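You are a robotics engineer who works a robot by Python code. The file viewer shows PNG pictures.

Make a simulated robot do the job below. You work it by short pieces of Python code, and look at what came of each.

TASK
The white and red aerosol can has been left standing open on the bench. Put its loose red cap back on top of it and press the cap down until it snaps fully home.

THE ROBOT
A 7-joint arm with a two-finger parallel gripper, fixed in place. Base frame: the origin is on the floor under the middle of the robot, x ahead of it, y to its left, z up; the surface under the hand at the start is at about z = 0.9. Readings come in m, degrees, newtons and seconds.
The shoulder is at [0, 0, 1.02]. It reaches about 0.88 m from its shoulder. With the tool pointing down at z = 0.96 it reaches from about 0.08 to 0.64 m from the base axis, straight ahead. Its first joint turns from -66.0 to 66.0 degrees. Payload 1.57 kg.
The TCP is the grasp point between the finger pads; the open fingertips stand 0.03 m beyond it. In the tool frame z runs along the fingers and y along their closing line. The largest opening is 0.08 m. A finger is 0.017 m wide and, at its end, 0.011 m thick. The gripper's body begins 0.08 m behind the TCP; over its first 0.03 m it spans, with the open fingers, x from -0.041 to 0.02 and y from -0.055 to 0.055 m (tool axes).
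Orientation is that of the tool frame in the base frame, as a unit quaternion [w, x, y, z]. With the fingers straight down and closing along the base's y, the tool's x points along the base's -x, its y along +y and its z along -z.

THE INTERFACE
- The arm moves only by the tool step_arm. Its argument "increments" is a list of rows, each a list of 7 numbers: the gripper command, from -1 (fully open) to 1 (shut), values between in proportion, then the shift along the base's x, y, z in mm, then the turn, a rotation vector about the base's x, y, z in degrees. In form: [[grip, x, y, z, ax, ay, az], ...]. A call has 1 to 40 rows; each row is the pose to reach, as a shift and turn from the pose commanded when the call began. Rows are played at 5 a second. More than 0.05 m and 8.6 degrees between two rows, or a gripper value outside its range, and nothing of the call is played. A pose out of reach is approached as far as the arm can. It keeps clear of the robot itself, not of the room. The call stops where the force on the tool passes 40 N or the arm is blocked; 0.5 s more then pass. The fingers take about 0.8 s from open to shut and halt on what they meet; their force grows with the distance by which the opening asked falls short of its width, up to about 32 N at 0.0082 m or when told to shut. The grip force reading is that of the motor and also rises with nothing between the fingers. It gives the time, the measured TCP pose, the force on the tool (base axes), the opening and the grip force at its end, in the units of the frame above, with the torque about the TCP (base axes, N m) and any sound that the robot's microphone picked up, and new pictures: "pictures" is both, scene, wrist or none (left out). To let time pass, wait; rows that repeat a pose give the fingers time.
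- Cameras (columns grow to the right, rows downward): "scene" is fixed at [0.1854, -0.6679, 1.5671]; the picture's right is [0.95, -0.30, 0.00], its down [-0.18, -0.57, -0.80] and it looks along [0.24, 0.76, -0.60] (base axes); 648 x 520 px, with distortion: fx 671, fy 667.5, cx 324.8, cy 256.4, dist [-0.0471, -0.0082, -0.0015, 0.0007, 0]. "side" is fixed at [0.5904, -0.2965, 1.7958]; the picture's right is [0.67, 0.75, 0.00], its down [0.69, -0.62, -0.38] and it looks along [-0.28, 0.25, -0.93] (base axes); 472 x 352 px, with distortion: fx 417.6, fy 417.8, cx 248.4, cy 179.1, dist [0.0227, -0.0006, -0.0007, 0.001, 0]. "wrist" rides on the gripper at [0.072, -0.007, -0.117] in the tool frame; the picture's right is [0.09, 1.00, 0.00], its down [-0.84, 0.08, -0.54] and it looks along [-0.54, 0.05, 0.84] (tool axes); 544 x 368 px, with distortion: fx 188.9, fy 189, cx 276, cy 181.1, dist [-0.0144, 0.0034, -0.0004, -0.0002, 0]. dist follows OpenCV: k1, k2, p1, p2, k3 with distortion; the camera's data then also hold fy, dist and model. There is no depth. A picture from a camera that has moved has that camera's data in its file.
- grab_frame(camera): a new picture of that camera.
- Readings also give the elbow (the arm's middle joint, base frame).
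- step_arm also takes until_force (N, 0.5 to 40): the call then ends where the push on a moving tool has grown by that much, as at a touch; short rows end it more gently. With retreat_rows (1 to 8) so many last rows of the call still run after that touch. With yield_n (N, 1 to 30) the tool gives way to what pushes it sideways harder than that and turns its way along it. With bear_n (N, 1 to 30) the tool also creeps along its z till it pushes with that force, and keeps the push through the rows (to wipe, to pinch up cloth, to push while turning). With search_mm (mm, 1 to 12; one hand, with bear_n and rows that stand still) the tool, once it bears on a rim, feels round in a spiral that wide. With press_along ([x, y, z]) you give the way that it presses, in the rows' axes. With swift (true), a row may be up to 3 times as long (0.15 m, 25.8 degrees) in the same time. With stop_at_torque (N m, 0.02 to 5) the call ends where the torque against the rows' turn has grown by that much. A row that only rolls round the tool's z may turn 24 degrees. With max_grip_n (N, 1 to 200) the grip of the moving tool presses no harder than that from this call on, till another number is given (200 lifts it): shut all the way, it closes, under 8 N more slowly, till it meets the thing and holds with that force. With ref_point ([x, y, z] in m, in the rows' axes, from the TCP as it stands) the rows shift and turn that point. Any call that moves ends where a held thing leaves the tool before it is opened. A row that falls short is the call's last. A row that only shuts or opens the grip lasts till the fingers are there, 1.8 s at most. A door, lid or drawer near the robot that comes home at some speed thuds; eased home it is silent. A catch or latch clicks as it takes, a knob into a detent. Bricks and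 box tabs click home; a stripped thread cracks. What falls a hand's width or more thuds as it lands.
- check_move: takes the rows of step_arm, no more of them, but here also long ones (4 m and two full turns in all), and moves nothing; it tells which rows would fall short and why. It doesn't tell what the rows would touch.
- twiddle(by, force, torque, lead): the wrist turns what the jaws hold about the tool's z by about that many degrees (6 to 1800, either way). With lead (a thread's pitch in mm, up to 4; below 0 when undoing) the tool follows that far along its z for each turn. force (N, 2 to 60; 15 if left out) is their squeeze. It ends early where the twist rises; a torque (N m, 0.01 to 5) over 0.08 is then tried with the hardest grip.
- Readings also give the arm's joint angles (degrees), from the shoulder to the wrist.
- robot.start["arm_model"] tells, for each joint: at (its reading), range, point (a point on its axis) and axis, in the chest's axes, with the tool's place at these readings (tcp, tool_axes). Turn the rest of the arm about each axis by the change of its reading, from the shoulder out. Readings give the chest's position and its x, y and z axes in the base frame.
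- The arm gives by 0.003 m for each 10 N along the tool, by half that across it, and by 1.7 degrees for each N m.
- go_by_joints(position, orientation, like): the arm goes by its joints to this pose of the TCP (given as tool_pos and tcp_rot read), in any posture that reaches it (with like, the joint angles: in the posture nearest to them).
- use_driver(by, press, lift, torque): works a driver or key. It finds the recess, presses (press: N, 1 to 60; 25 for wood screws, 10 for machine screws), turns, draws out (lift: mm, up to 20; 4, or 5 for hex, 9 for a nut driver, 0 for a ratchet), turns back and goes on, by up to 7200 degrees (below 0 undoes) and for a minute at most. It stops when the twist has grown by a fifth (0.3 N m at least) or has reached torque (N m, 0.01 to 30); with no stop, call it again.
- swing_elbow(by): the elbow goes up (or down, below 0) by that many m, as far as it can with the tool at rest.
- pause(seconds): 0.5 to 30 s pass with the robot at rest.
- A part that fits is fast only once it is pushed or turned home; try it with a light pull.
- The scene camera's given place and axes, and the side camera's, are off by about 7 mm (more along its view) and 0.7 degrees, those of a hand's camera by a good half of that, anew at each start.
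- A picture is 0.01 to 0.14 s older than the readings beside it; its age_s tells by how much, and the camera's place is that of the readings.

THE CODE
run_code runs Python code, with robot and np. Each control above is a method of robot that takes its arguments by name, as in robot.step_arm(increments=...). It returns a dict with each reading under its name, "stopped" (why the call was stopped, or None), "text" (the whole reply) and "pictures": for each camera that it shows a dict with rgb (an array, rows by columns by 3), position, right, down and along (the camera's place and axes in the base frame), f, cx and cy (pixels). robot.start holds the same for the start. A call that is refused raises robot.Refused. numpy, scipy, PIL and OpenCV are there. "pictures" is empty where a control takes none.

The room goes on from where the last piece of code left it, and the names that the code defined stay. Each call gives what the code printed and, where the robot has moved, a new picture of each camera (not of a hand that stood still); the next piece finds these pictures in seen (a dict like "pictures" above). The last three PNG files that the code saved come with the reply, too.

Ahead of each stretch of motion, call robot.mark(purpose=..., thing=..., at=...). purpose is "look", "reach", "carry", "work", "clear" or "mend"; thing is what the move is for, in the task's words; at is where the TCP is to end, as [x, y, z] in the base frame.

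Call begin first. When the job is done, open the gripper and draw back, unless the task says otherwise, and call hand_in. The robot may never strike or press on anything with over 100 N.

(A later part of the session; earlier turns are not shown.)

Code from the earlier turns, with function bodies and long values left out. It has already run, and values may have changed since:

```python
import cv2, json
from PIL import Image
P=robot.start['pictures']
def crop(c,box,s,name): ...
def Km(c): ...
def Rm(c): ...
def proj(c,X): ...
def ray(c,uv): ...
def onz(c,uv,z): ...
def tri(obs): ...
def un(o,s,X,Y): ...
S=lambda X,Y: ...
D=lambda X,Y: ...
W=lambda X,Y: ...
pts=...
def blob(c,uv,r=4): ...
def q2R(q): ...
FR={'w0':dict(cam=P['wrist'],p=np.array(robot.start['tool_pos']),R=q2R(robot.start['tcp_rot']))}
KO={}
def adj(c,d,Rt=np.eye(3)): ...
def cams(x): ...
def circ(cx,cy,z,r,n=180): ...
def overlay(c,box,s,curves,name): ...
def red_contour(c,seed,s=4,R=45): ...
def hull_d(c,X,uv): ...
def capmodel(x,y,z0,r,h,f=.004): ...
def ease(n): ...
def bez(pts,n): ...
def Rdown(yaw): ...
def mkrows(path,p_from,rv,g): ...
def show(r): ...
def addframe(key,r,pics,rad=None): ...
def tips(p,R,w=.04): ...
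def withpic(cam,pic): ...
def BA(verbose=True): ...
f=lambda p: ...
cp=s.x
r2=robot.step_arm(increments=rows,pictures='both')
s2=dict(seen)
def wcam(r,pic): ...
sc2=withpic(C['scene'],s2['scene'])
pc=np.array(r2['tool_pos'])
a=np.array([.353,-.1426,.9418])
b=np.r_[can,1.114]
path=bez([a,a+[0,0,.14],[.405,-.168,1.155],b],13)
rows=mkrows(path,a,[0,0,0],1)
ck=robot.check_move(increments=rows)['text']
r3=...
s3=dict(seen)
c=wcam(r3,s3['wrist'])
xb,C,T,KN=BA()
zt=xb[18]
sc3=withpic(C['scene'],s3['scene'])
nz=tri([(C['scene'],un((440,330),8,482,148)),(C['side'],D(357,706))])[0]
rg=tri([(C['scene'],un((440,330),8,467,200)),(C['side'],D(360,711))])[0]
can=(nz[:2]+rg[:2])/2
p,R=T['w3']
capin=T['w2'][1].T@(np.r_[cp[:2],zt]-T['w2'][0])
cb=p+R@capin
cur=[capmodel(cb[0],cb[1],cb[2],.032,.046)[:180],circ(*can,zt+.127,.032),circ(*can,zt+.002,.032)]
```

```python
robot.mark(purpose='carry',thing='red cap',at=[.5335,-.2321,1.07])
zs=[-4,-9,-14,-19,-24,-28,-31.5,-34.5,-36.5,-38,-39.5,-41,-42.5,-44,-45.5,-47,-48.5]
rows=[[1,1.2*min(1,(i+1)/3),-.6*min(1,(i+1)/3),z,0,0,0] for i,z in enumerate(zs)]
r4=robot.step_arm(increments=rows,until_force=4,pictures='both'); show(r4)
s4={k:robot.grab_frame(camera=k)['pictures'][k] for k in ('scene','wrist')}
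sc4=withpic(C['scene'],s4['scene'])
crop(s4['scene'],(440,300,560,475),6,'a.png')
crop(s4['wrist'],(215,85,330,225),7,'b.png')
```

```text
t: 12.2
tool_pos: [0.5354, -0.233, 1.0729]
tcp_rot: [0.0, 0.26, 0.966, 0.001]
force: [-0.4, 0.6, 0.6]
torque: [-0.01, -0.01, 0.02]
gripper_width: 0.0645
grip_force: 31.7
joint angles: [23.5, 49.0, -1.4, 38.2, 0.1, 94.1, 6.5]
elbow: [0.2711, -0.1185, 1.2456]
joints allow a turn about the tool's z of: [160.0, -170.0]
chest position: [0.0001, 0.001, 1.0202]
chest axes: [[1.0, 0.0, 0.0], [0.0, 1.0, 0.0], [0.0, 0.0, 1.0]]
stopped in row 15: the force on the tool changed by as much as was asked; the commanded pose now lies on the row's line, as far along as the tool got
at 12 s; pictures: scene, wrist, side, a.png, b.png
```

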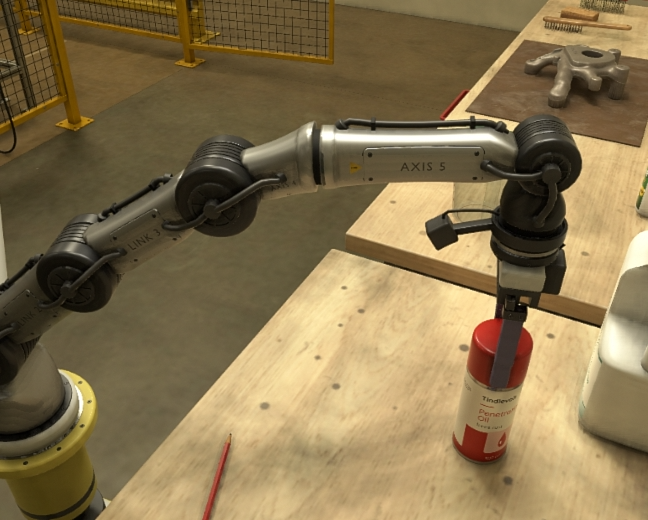

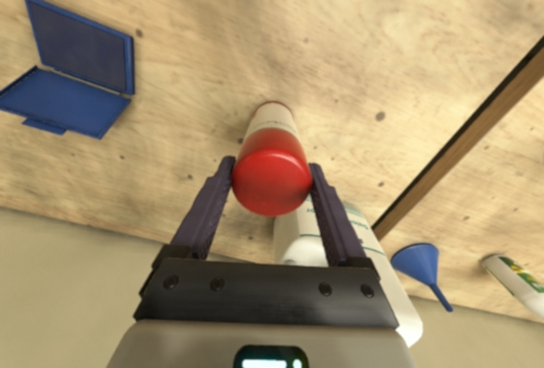

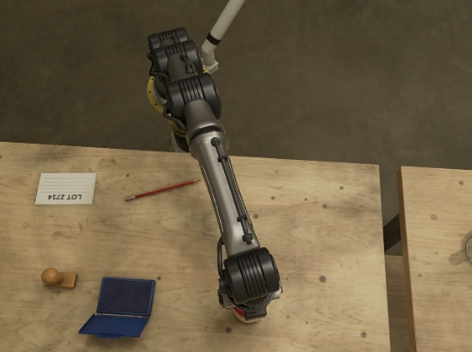

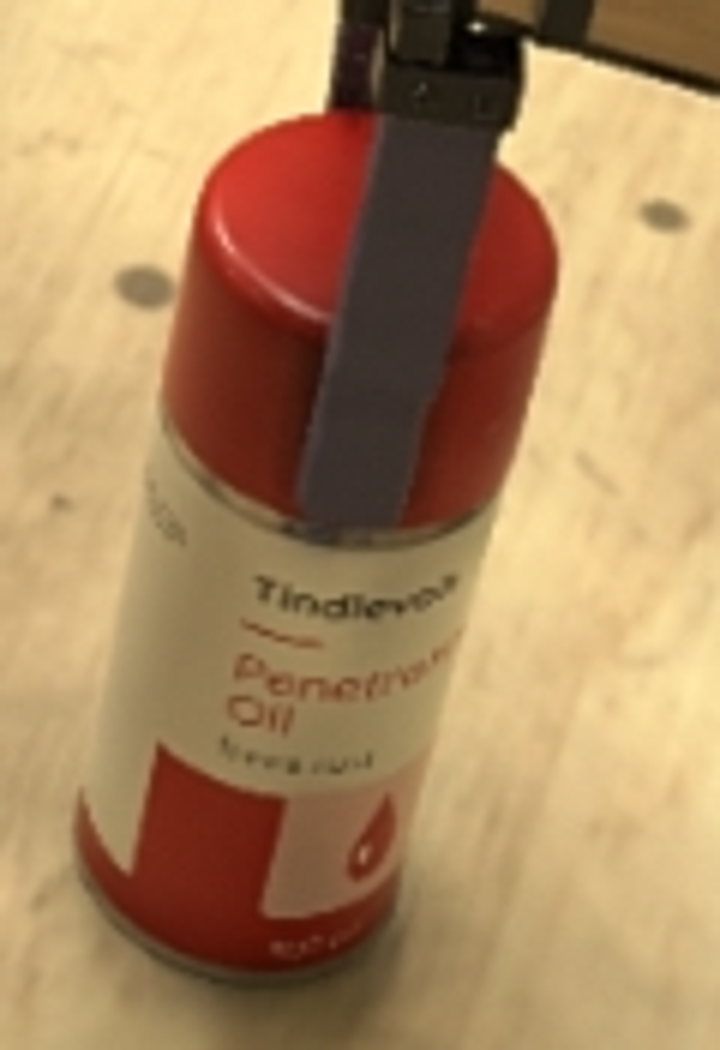

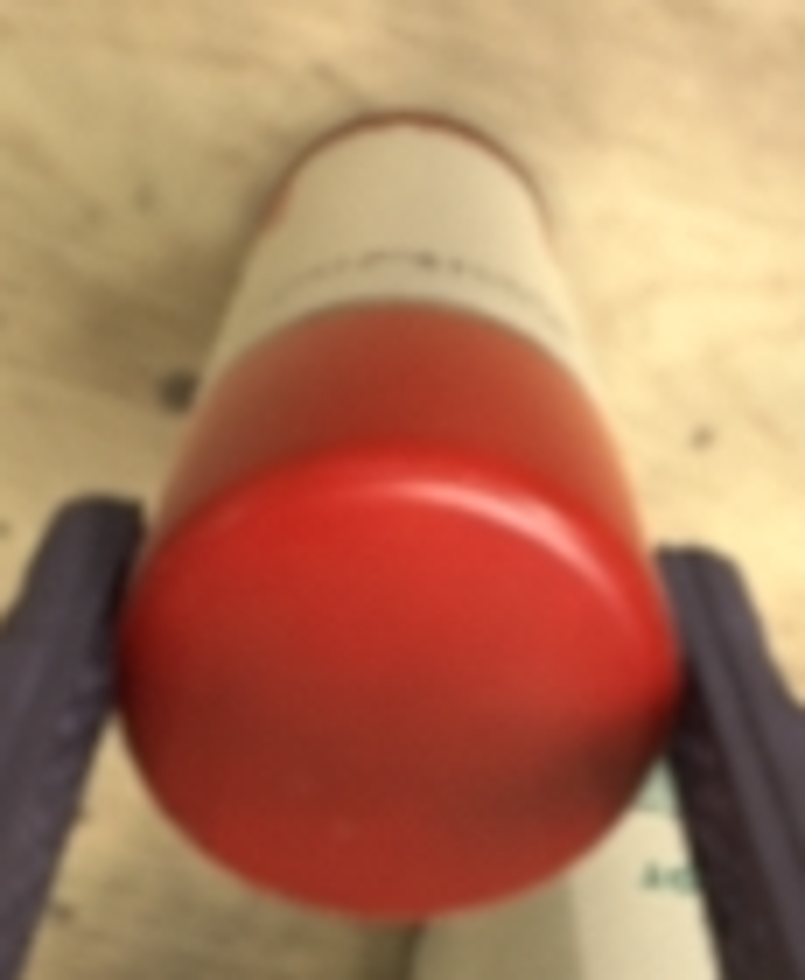

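```python
robot.mark(purpose='work',thing='red cap',at=[.5345,-.2325,1.068])
zs=[-2,-4,-5.5,-7,-8.2,-9.4,-10.5,-11.5,-12.5,-13.5,-14.5,-15.5]
rows=[[1,0,0,z,0,0,0] for z in zs]
r5=robot.step_arm(increments=rows,until_force=30,pictures='both'); show(r5)
s5={k:robot.grab_frame(camera=k)['pictures'][k] for k in ('scene','wrist')}
crop(s5['scene'],(440,300,560,475),6,'a.png')
crop(s5['wrist'],(215,85,330,225),7,'b.png')
```

```text
t: 14.8
tool_pos: [0.5343, -0.231, 1.0711]
tcp_rot: [0.003, 0.259, 0.966, -0.001]
force: [0.7, -1.0, 20.6]
torque: [0.15, 0.31, -0.04]
gripper_width: 0.0645
grip_force: 32.3
joint angles: [23.5, 48.1, -0.8, 39.6, 0.1, 92.8, 6.6]
elbow: [0.2659, -0.1149, 1.2502]
joints allow a turn about the tool's z of: [160.0, -170.0]
chest position: [-0.0001, 0.0011, 1.0202]
chest axes: [[1.0, 0.0, 0.0002], [0.0, 1.0, -0.0001], [-0.0002, 0.0001, 1.0]]
heard: snap
at 15 s; pictures: scene, wrist, side, a.png, b.png
```

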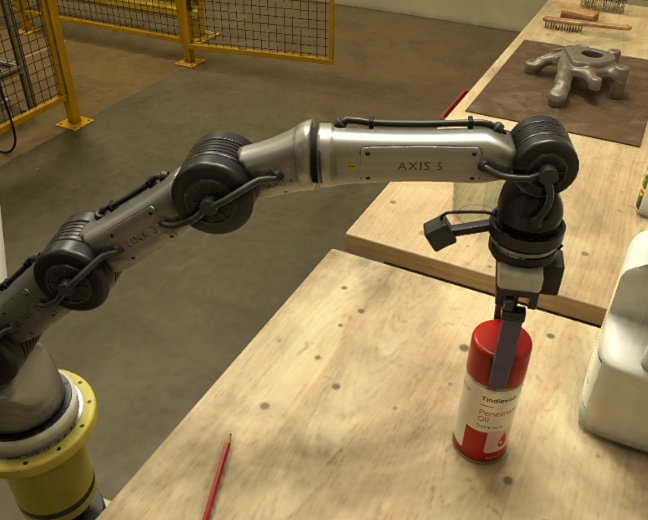

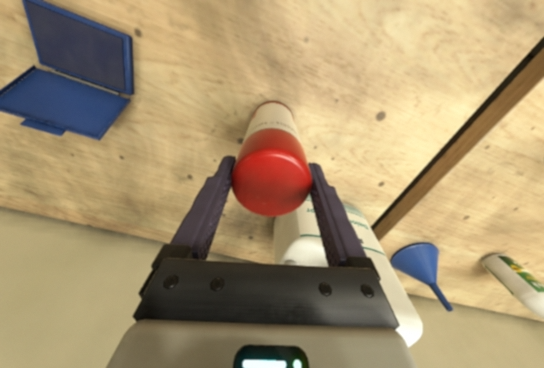

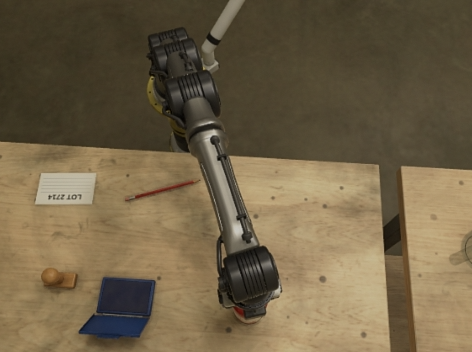

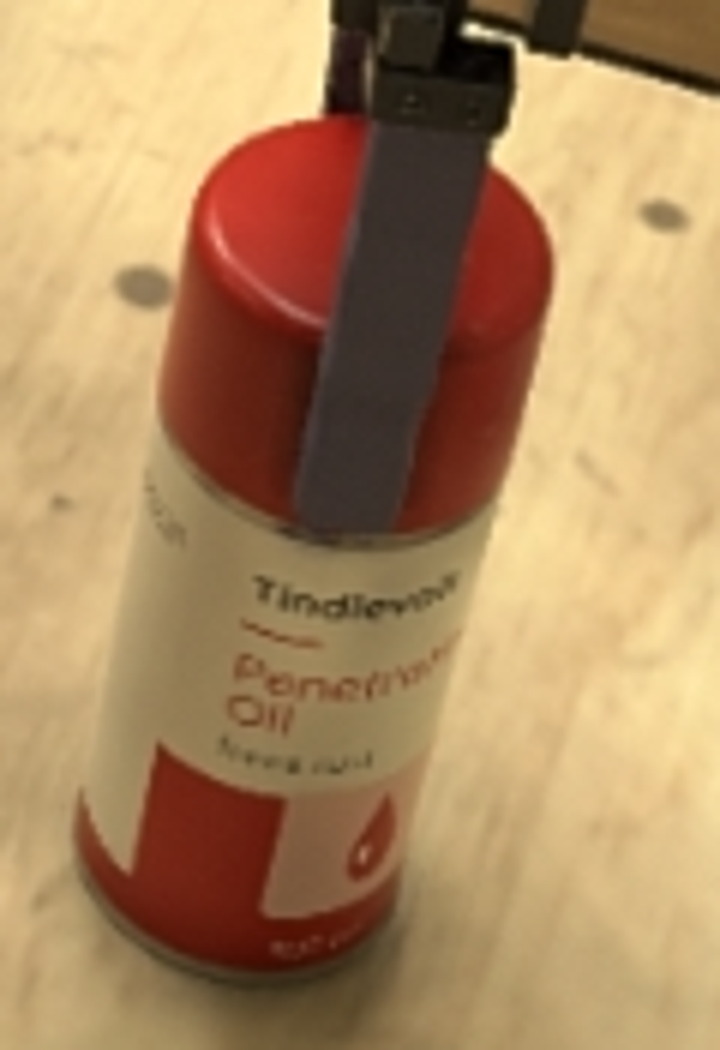

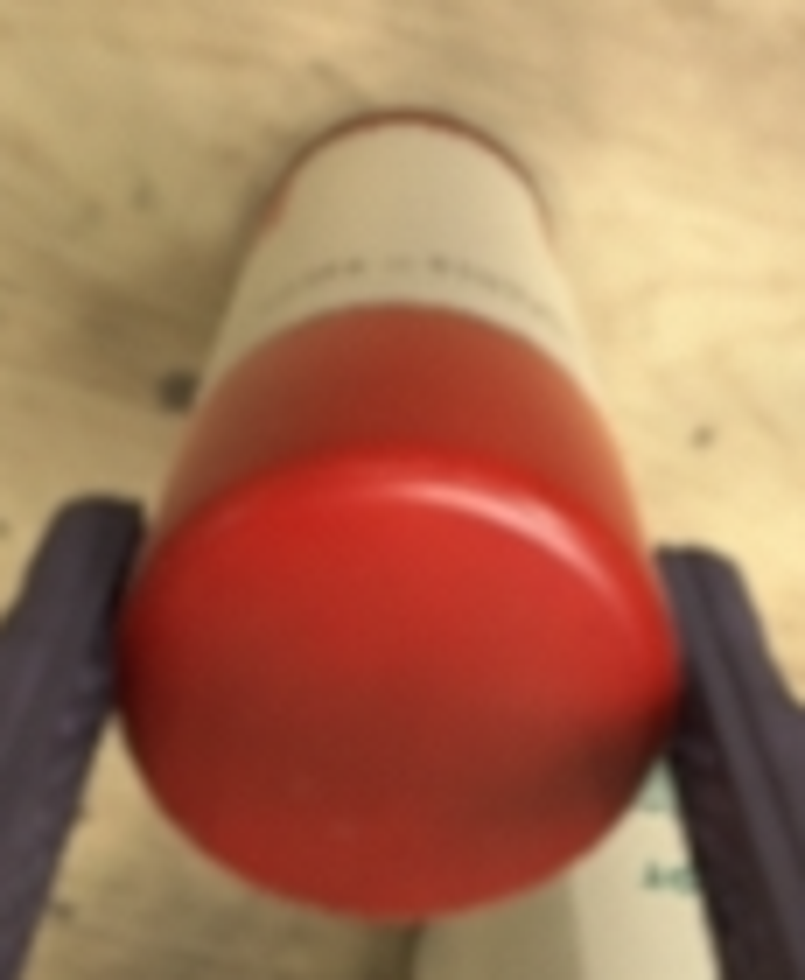

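```python
robot.mark(purpose='work',thing='red cap',at=[.5343,-.2315,1.070])
rows=[[1,0,0,z,0,0,0] for z in (-1.5,-3,-4.5,-6,-7)]
r6=robot.step_arm(increments=rows,until_force=13,pictures='both'); show(r6)
s6={k:robot.grab_frame(camera=k)['pictures'][k] for k in ('scene','wrist')}
ims=[np.array(Image.fromarray(s['scene']['rgb']).crop((458,350,535,405)).resize((77*9,55*9),Image.BICUBIC)) for s in (s2,s4,s5,s6)]
Image.fromarray(np.vstack([np.hstack(ims[:2]),np.hstack(ims[2:])])).save('a.png')
```

```text
t: 16.0
tool_pos: [0.5344, -0.231, 1.0709]
tcp_rot: [0.007, 0.26, 0.966, 0.0]
force: [-1.5, 0.1, 30.8]
torque: [0.09, 0.35, -0.14]
gripper_width: 0.0644
grip_force: 32.2
joint angles: [23.5, 47.3, -0.4, 40.5, 0.0, 91.7, 6.7]
elbow: [0.2647, -0.1164, 1.2498]
joints allow a turn about the tool's z of: [160.0, -170.0]
chest position: [-0.0003, 0.0012, 1.0202]
chest axes: [[1.0, 0.0, 0.0004], [0.0, 1.0, -0.0002], [-0.0004, 0.0002, 1.0]]
at 16 s; pictures: scene, wrist, side, a.png
```

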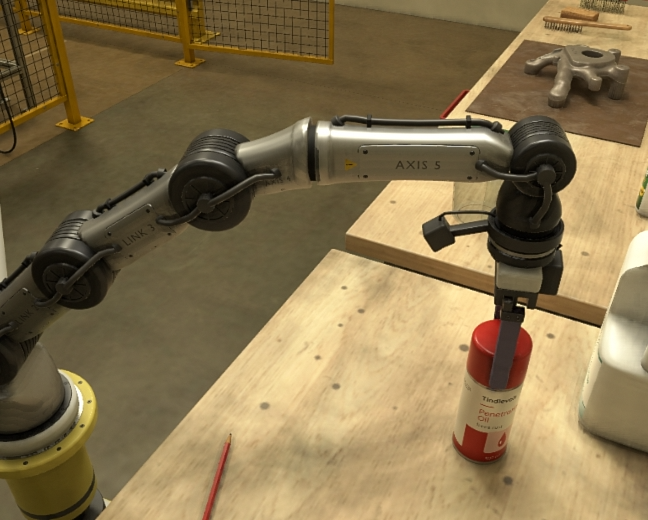

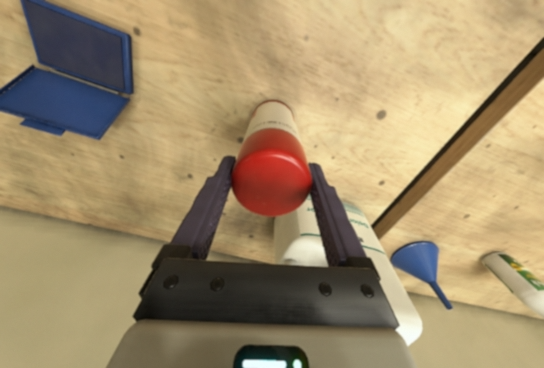

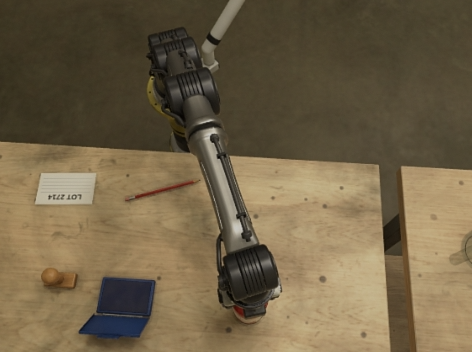

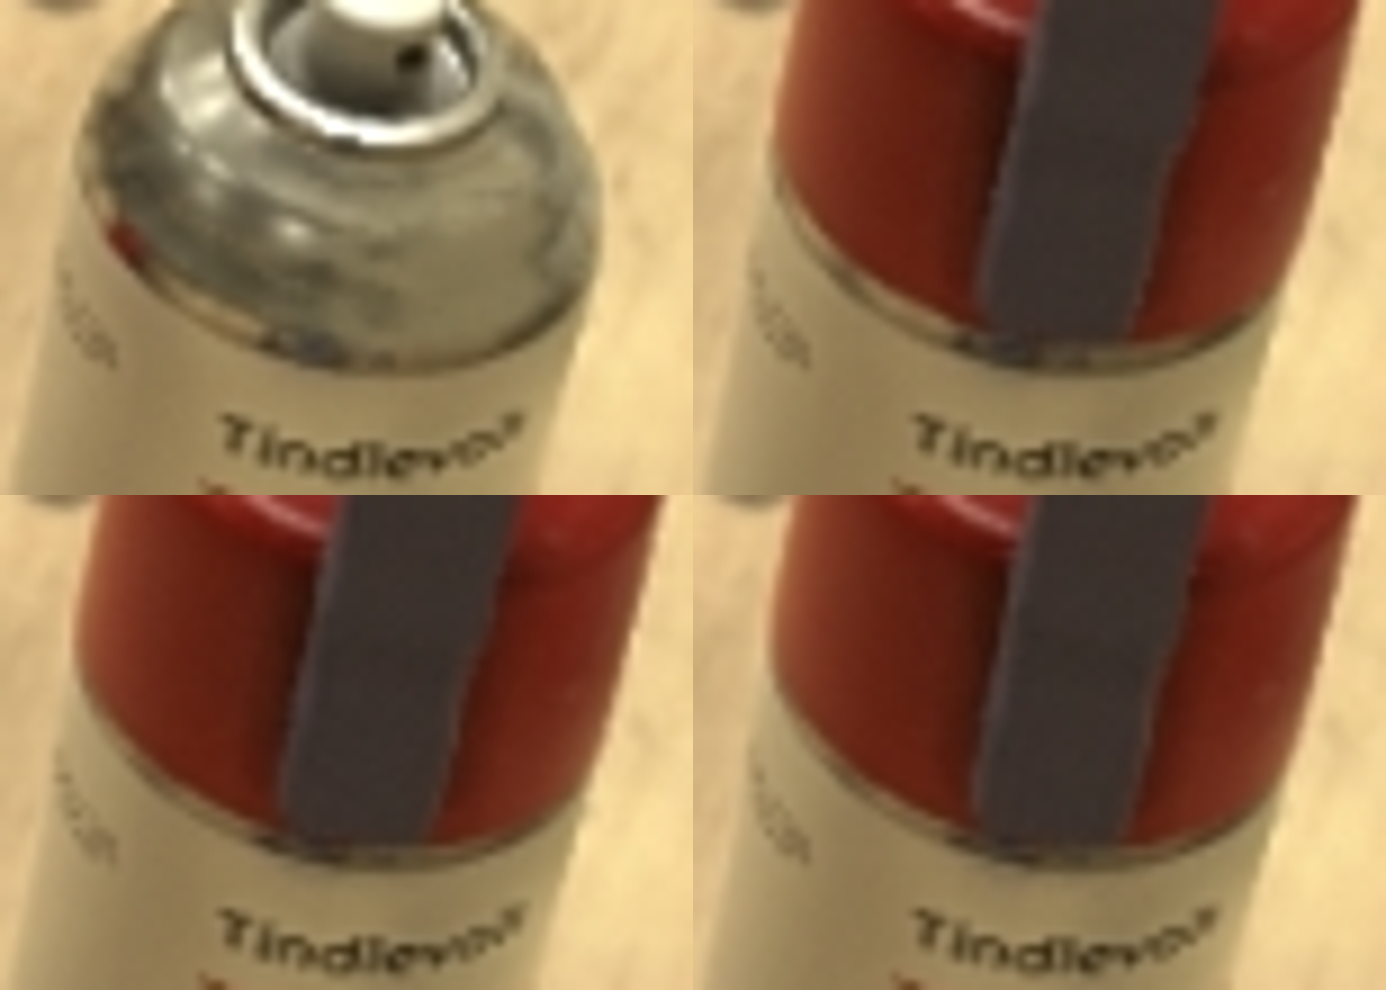

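```python
robot.mark(purpose='work',thing='red cap',at=[.5343,-.232,1.073])
rows=[[1,0,0,z,0,0,0] for z in (3,9,15,19.5,22.5,24,25,25,25)]
r7=robot.step_arm(increments=rows,pictures='both'); show(r7)
s7={k:robot.grab_frame(camera=k)['pictures'][k] for k in ('scene','wrist')}
ims=[np.array(Image.fromarray(s['scene']['rgb']).crop((440,305,545,475)).resize((105*6,170*6),Image.BICUBIC)) for s in (s6,s7)]
Image.fromarray(np.hstack(ims)).save('a.png')
def shift(a,b,box):
    A=cv2.cvtColor(a,cv2.COLOR_RGB2GRAY).astype(np.float32)[box[1]:box[3],box[0]:box[2]]; B=cv2.cvtColor(b,cv2.COLOR_RGB2GRAY).astype(np.float32)[box[1]:box[3],box[0]:box[2]]
    w=np.eye(2,3,dtype=np.float32); cc,w=cv2.findTransformECC(A,B,w,cv2.MOTION_TRANSLATION,(3,100,1e-6),None,3); return np.round(w[:,2],2),round(cc,3)
print('can label',shift(s6['scene']['rgb'],s7['scene']['rgb'],(462,396,512,455)))
print('cap top',shift(s6['scene']['rgb'],s7['scene']['rgb'],(466,322,495,360)))
```

```text
t: 17.9
tool_pos: [0.5357, -0.2325, 1.0737]
tcp_rot: [0.0, 0.258, 0.966, 0.001]
force: [0.6, 0.3, -2.9]
mean force: [0.04, -0.08, -3.0]
torque: [0.01, -0.01, 0.04]
gripper_width: 0.0644
grip_force: 32.2
joint angles: [23.5, 49.3, -1.5, 37.7, 0.1, 94.6, 6.5]
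elbow: [0.2709, -0.1186, 1.2421]
joints allow a turn about the tool's z of: [160.0, -170.0]
chest position: [0.0001, 0.001, 1.0202]
chest axes: [[1.0, 0.0, 0.0], [0.0, 1.0, 0.0], [0.0, 0.0, 1.0]]
can label (array([-0.71, -1.25], dtype=float32), 0.98)
cap top (array([ 1.07, -1.26], dtype=float32), 0.98)
at 18 s; pictures: scene, wrist, side, a.png
```

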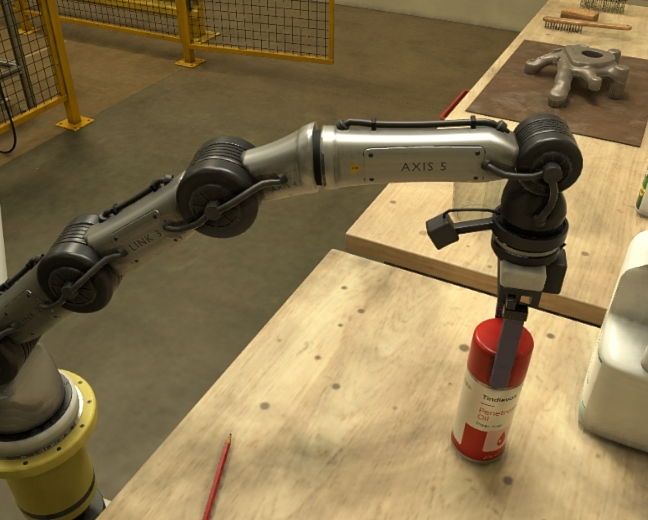

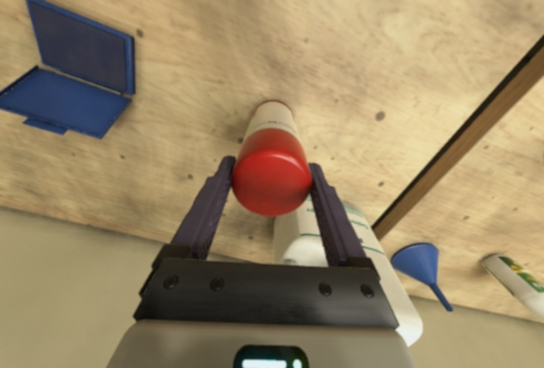

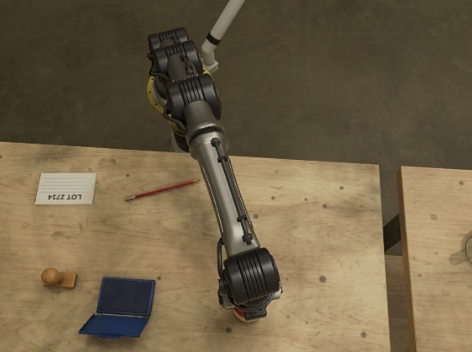

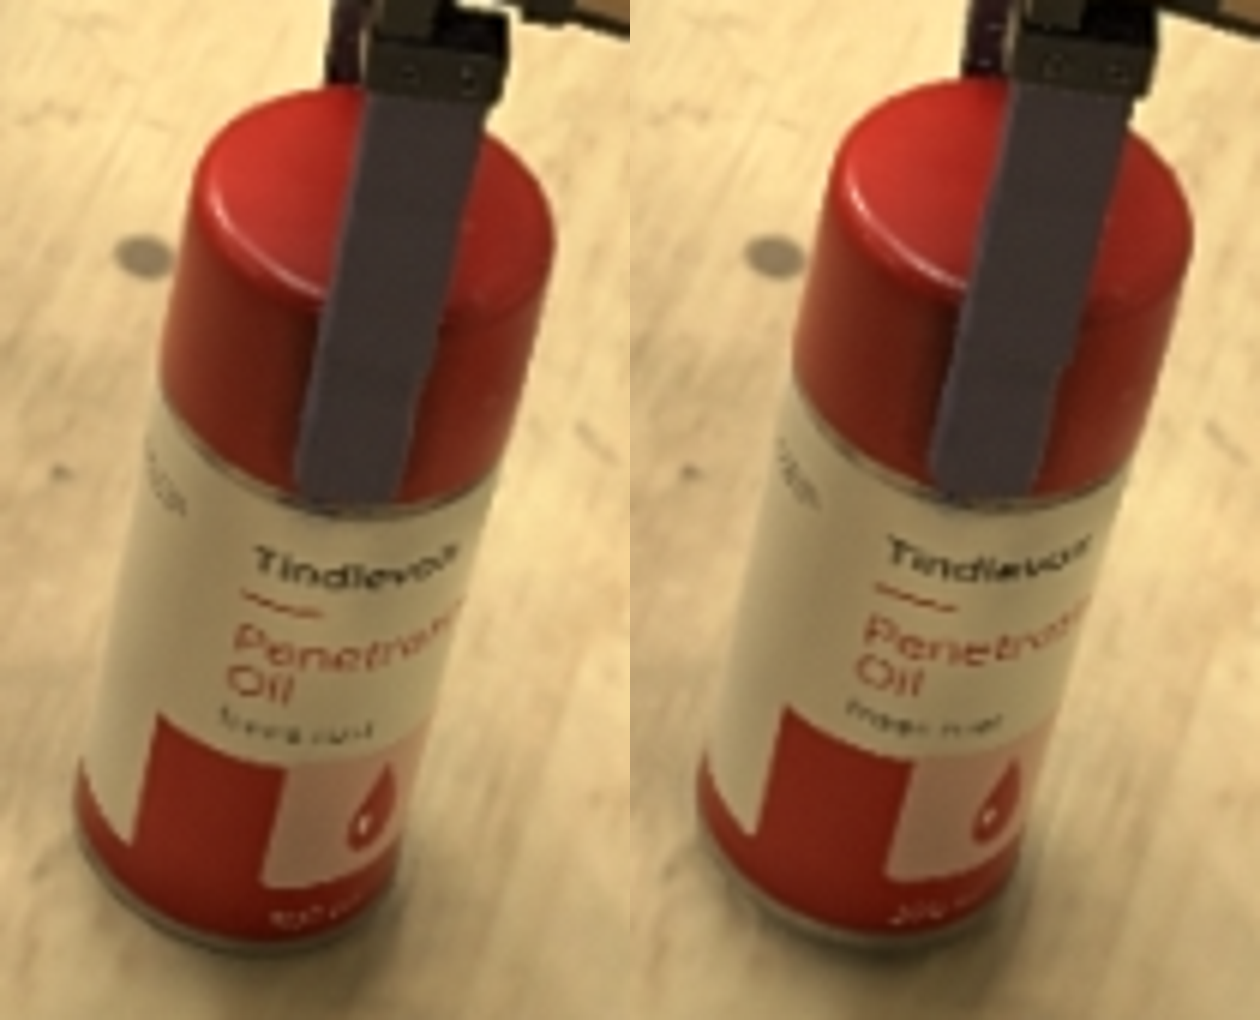

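```python
robot.mark(purpose='carry',thing='white and red aerosol can',at=[.535,-.232,1.071])
r8=robot.step_arm(increments=[[1,0,0,z,0,0,0] for z in (-1.8,-3.8,-5.2)]); show(r8)
if r8['force'][2]>-1.2:
    a=np.zeros(3); u=np.array([-.866,.5,0]); up=np.array([0,0,1.])
    path=bez([a,a+up*.045+u*.008,a+up*.085+u*.06,a+up*.11+u*.15],9)
    rows=[[-1,0,0,0,0,0,0]]+mkrows(path,a,[0,0,0],-1)
    ck=robot.check_move(increments=rows)['text']; print(ck)
    if 'every row' in ck:
        robot.mark(purpose='clear',thing='red cap',at=[float(v) for v in np.array(r8['tool_pos'])+path[-1]])
        r9=robot.step_arm(increments=rows,pictures='both'); show(r9)
        s9={k:robot.grab_frame(camera=k)['pictures'][k] for k in ('scene','side','wrist')}
        ims=[np.array(Image.fromarray(s['scene']['rgb']).crop((440,305,545,475)).resize((105*6,170*6),Image.BICUBIC)) for s in (s6,s9)]
        Image.fromarray(np.hstack(ims)).save('a.png')
        print('can label vs start',shift(P['scene']['rgb'],s9['scene']['rgb'],(462,396,512,455)))
        print('cap vs pressed',shift(s6['scene']['rgb'],s9['scene']['rgb'],(466,335,490,385)))
```

```text
t: 18.7
tool_pos: [0.5344, -0.2316, 1.0719]
tcp_rot: [0.0, 0.259, 0.966, -0.001]
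force: [-1.7, 0.2, 2.9]
torque: [-0.08, 0.08, -0.02]
gripper_width: 0.0644
grip_force: 31.5
joint angles: [23.4, 48.5, -1.0, 38.9, -0.1, 93.5, 6.6]
elbow: [0.2689, -0.1181, 1.2461]
joints allow a turn about the tool's z of: [160.0, -170.0]
chest position: [0.0, 0.001, 1.0202]
chest axes: [[1.0, 0.0, 0.0001], [0.0, 1.0, 0.0], [-0.0001, 0.0, 1.0]]
every row is in reach
t: 21.4
tool_pos: [0.4049, -0.1551, 1.1806]
tcp_rot: [0.0, 0.26, 0.966, -0.001]
force: [-0.9, 0.1, 1.3]
torque: [-0.04, 0.0, -0.01]
gripper_width: 0.0802
grip_force: 0.0
joint angles: [20.9, 17.2, 2.9, 67.4, -0.1, 92.4, 9.1]
elbow: [0.1348, -0.054, 1.3606]
joints allow a turn about the tool's z of: [160.0, -180.0]
chest position: [0.0001, 0.001, 1.0202]
chest axes: [[1.0, 0.0, 0.0], [0.0, 1.0, 0.0], [0.0, 0.0, 1.0]]
can label vs start (array([-2.36, -0.06], dtype=float32), 0.975)
cap vs pressed (array([-2.94, -0.1 ], dtype=float32), 0.947)
at 21 s; pictures: scene, wrist, side, a.png
```

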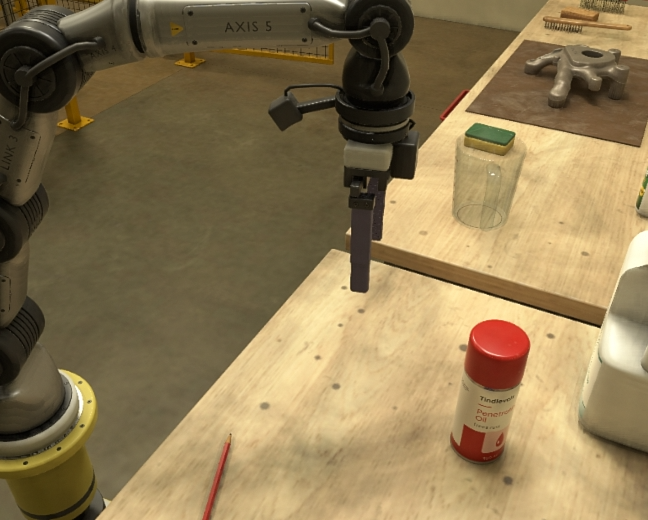

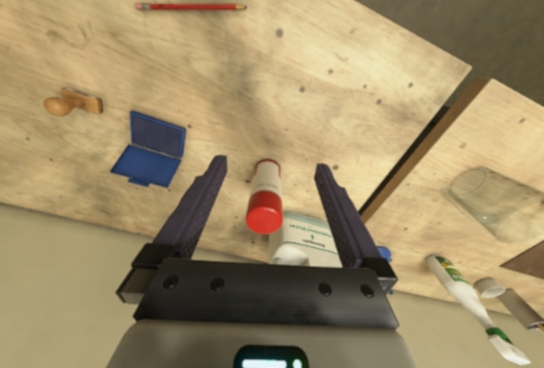

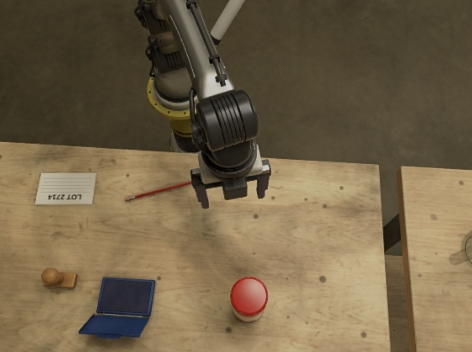

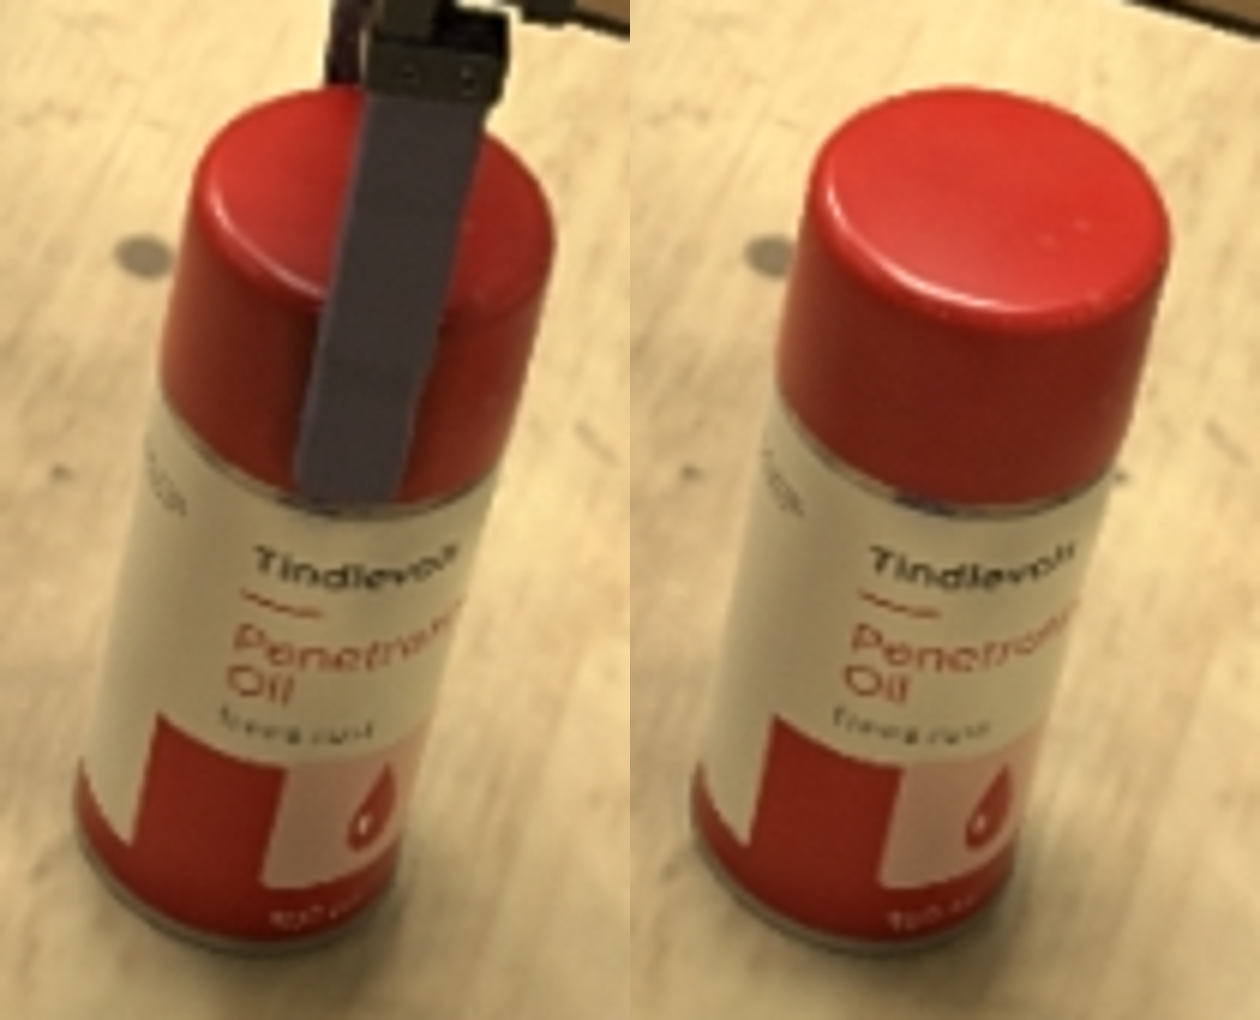

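Request:
hand_in()

```text
Handed in.
```

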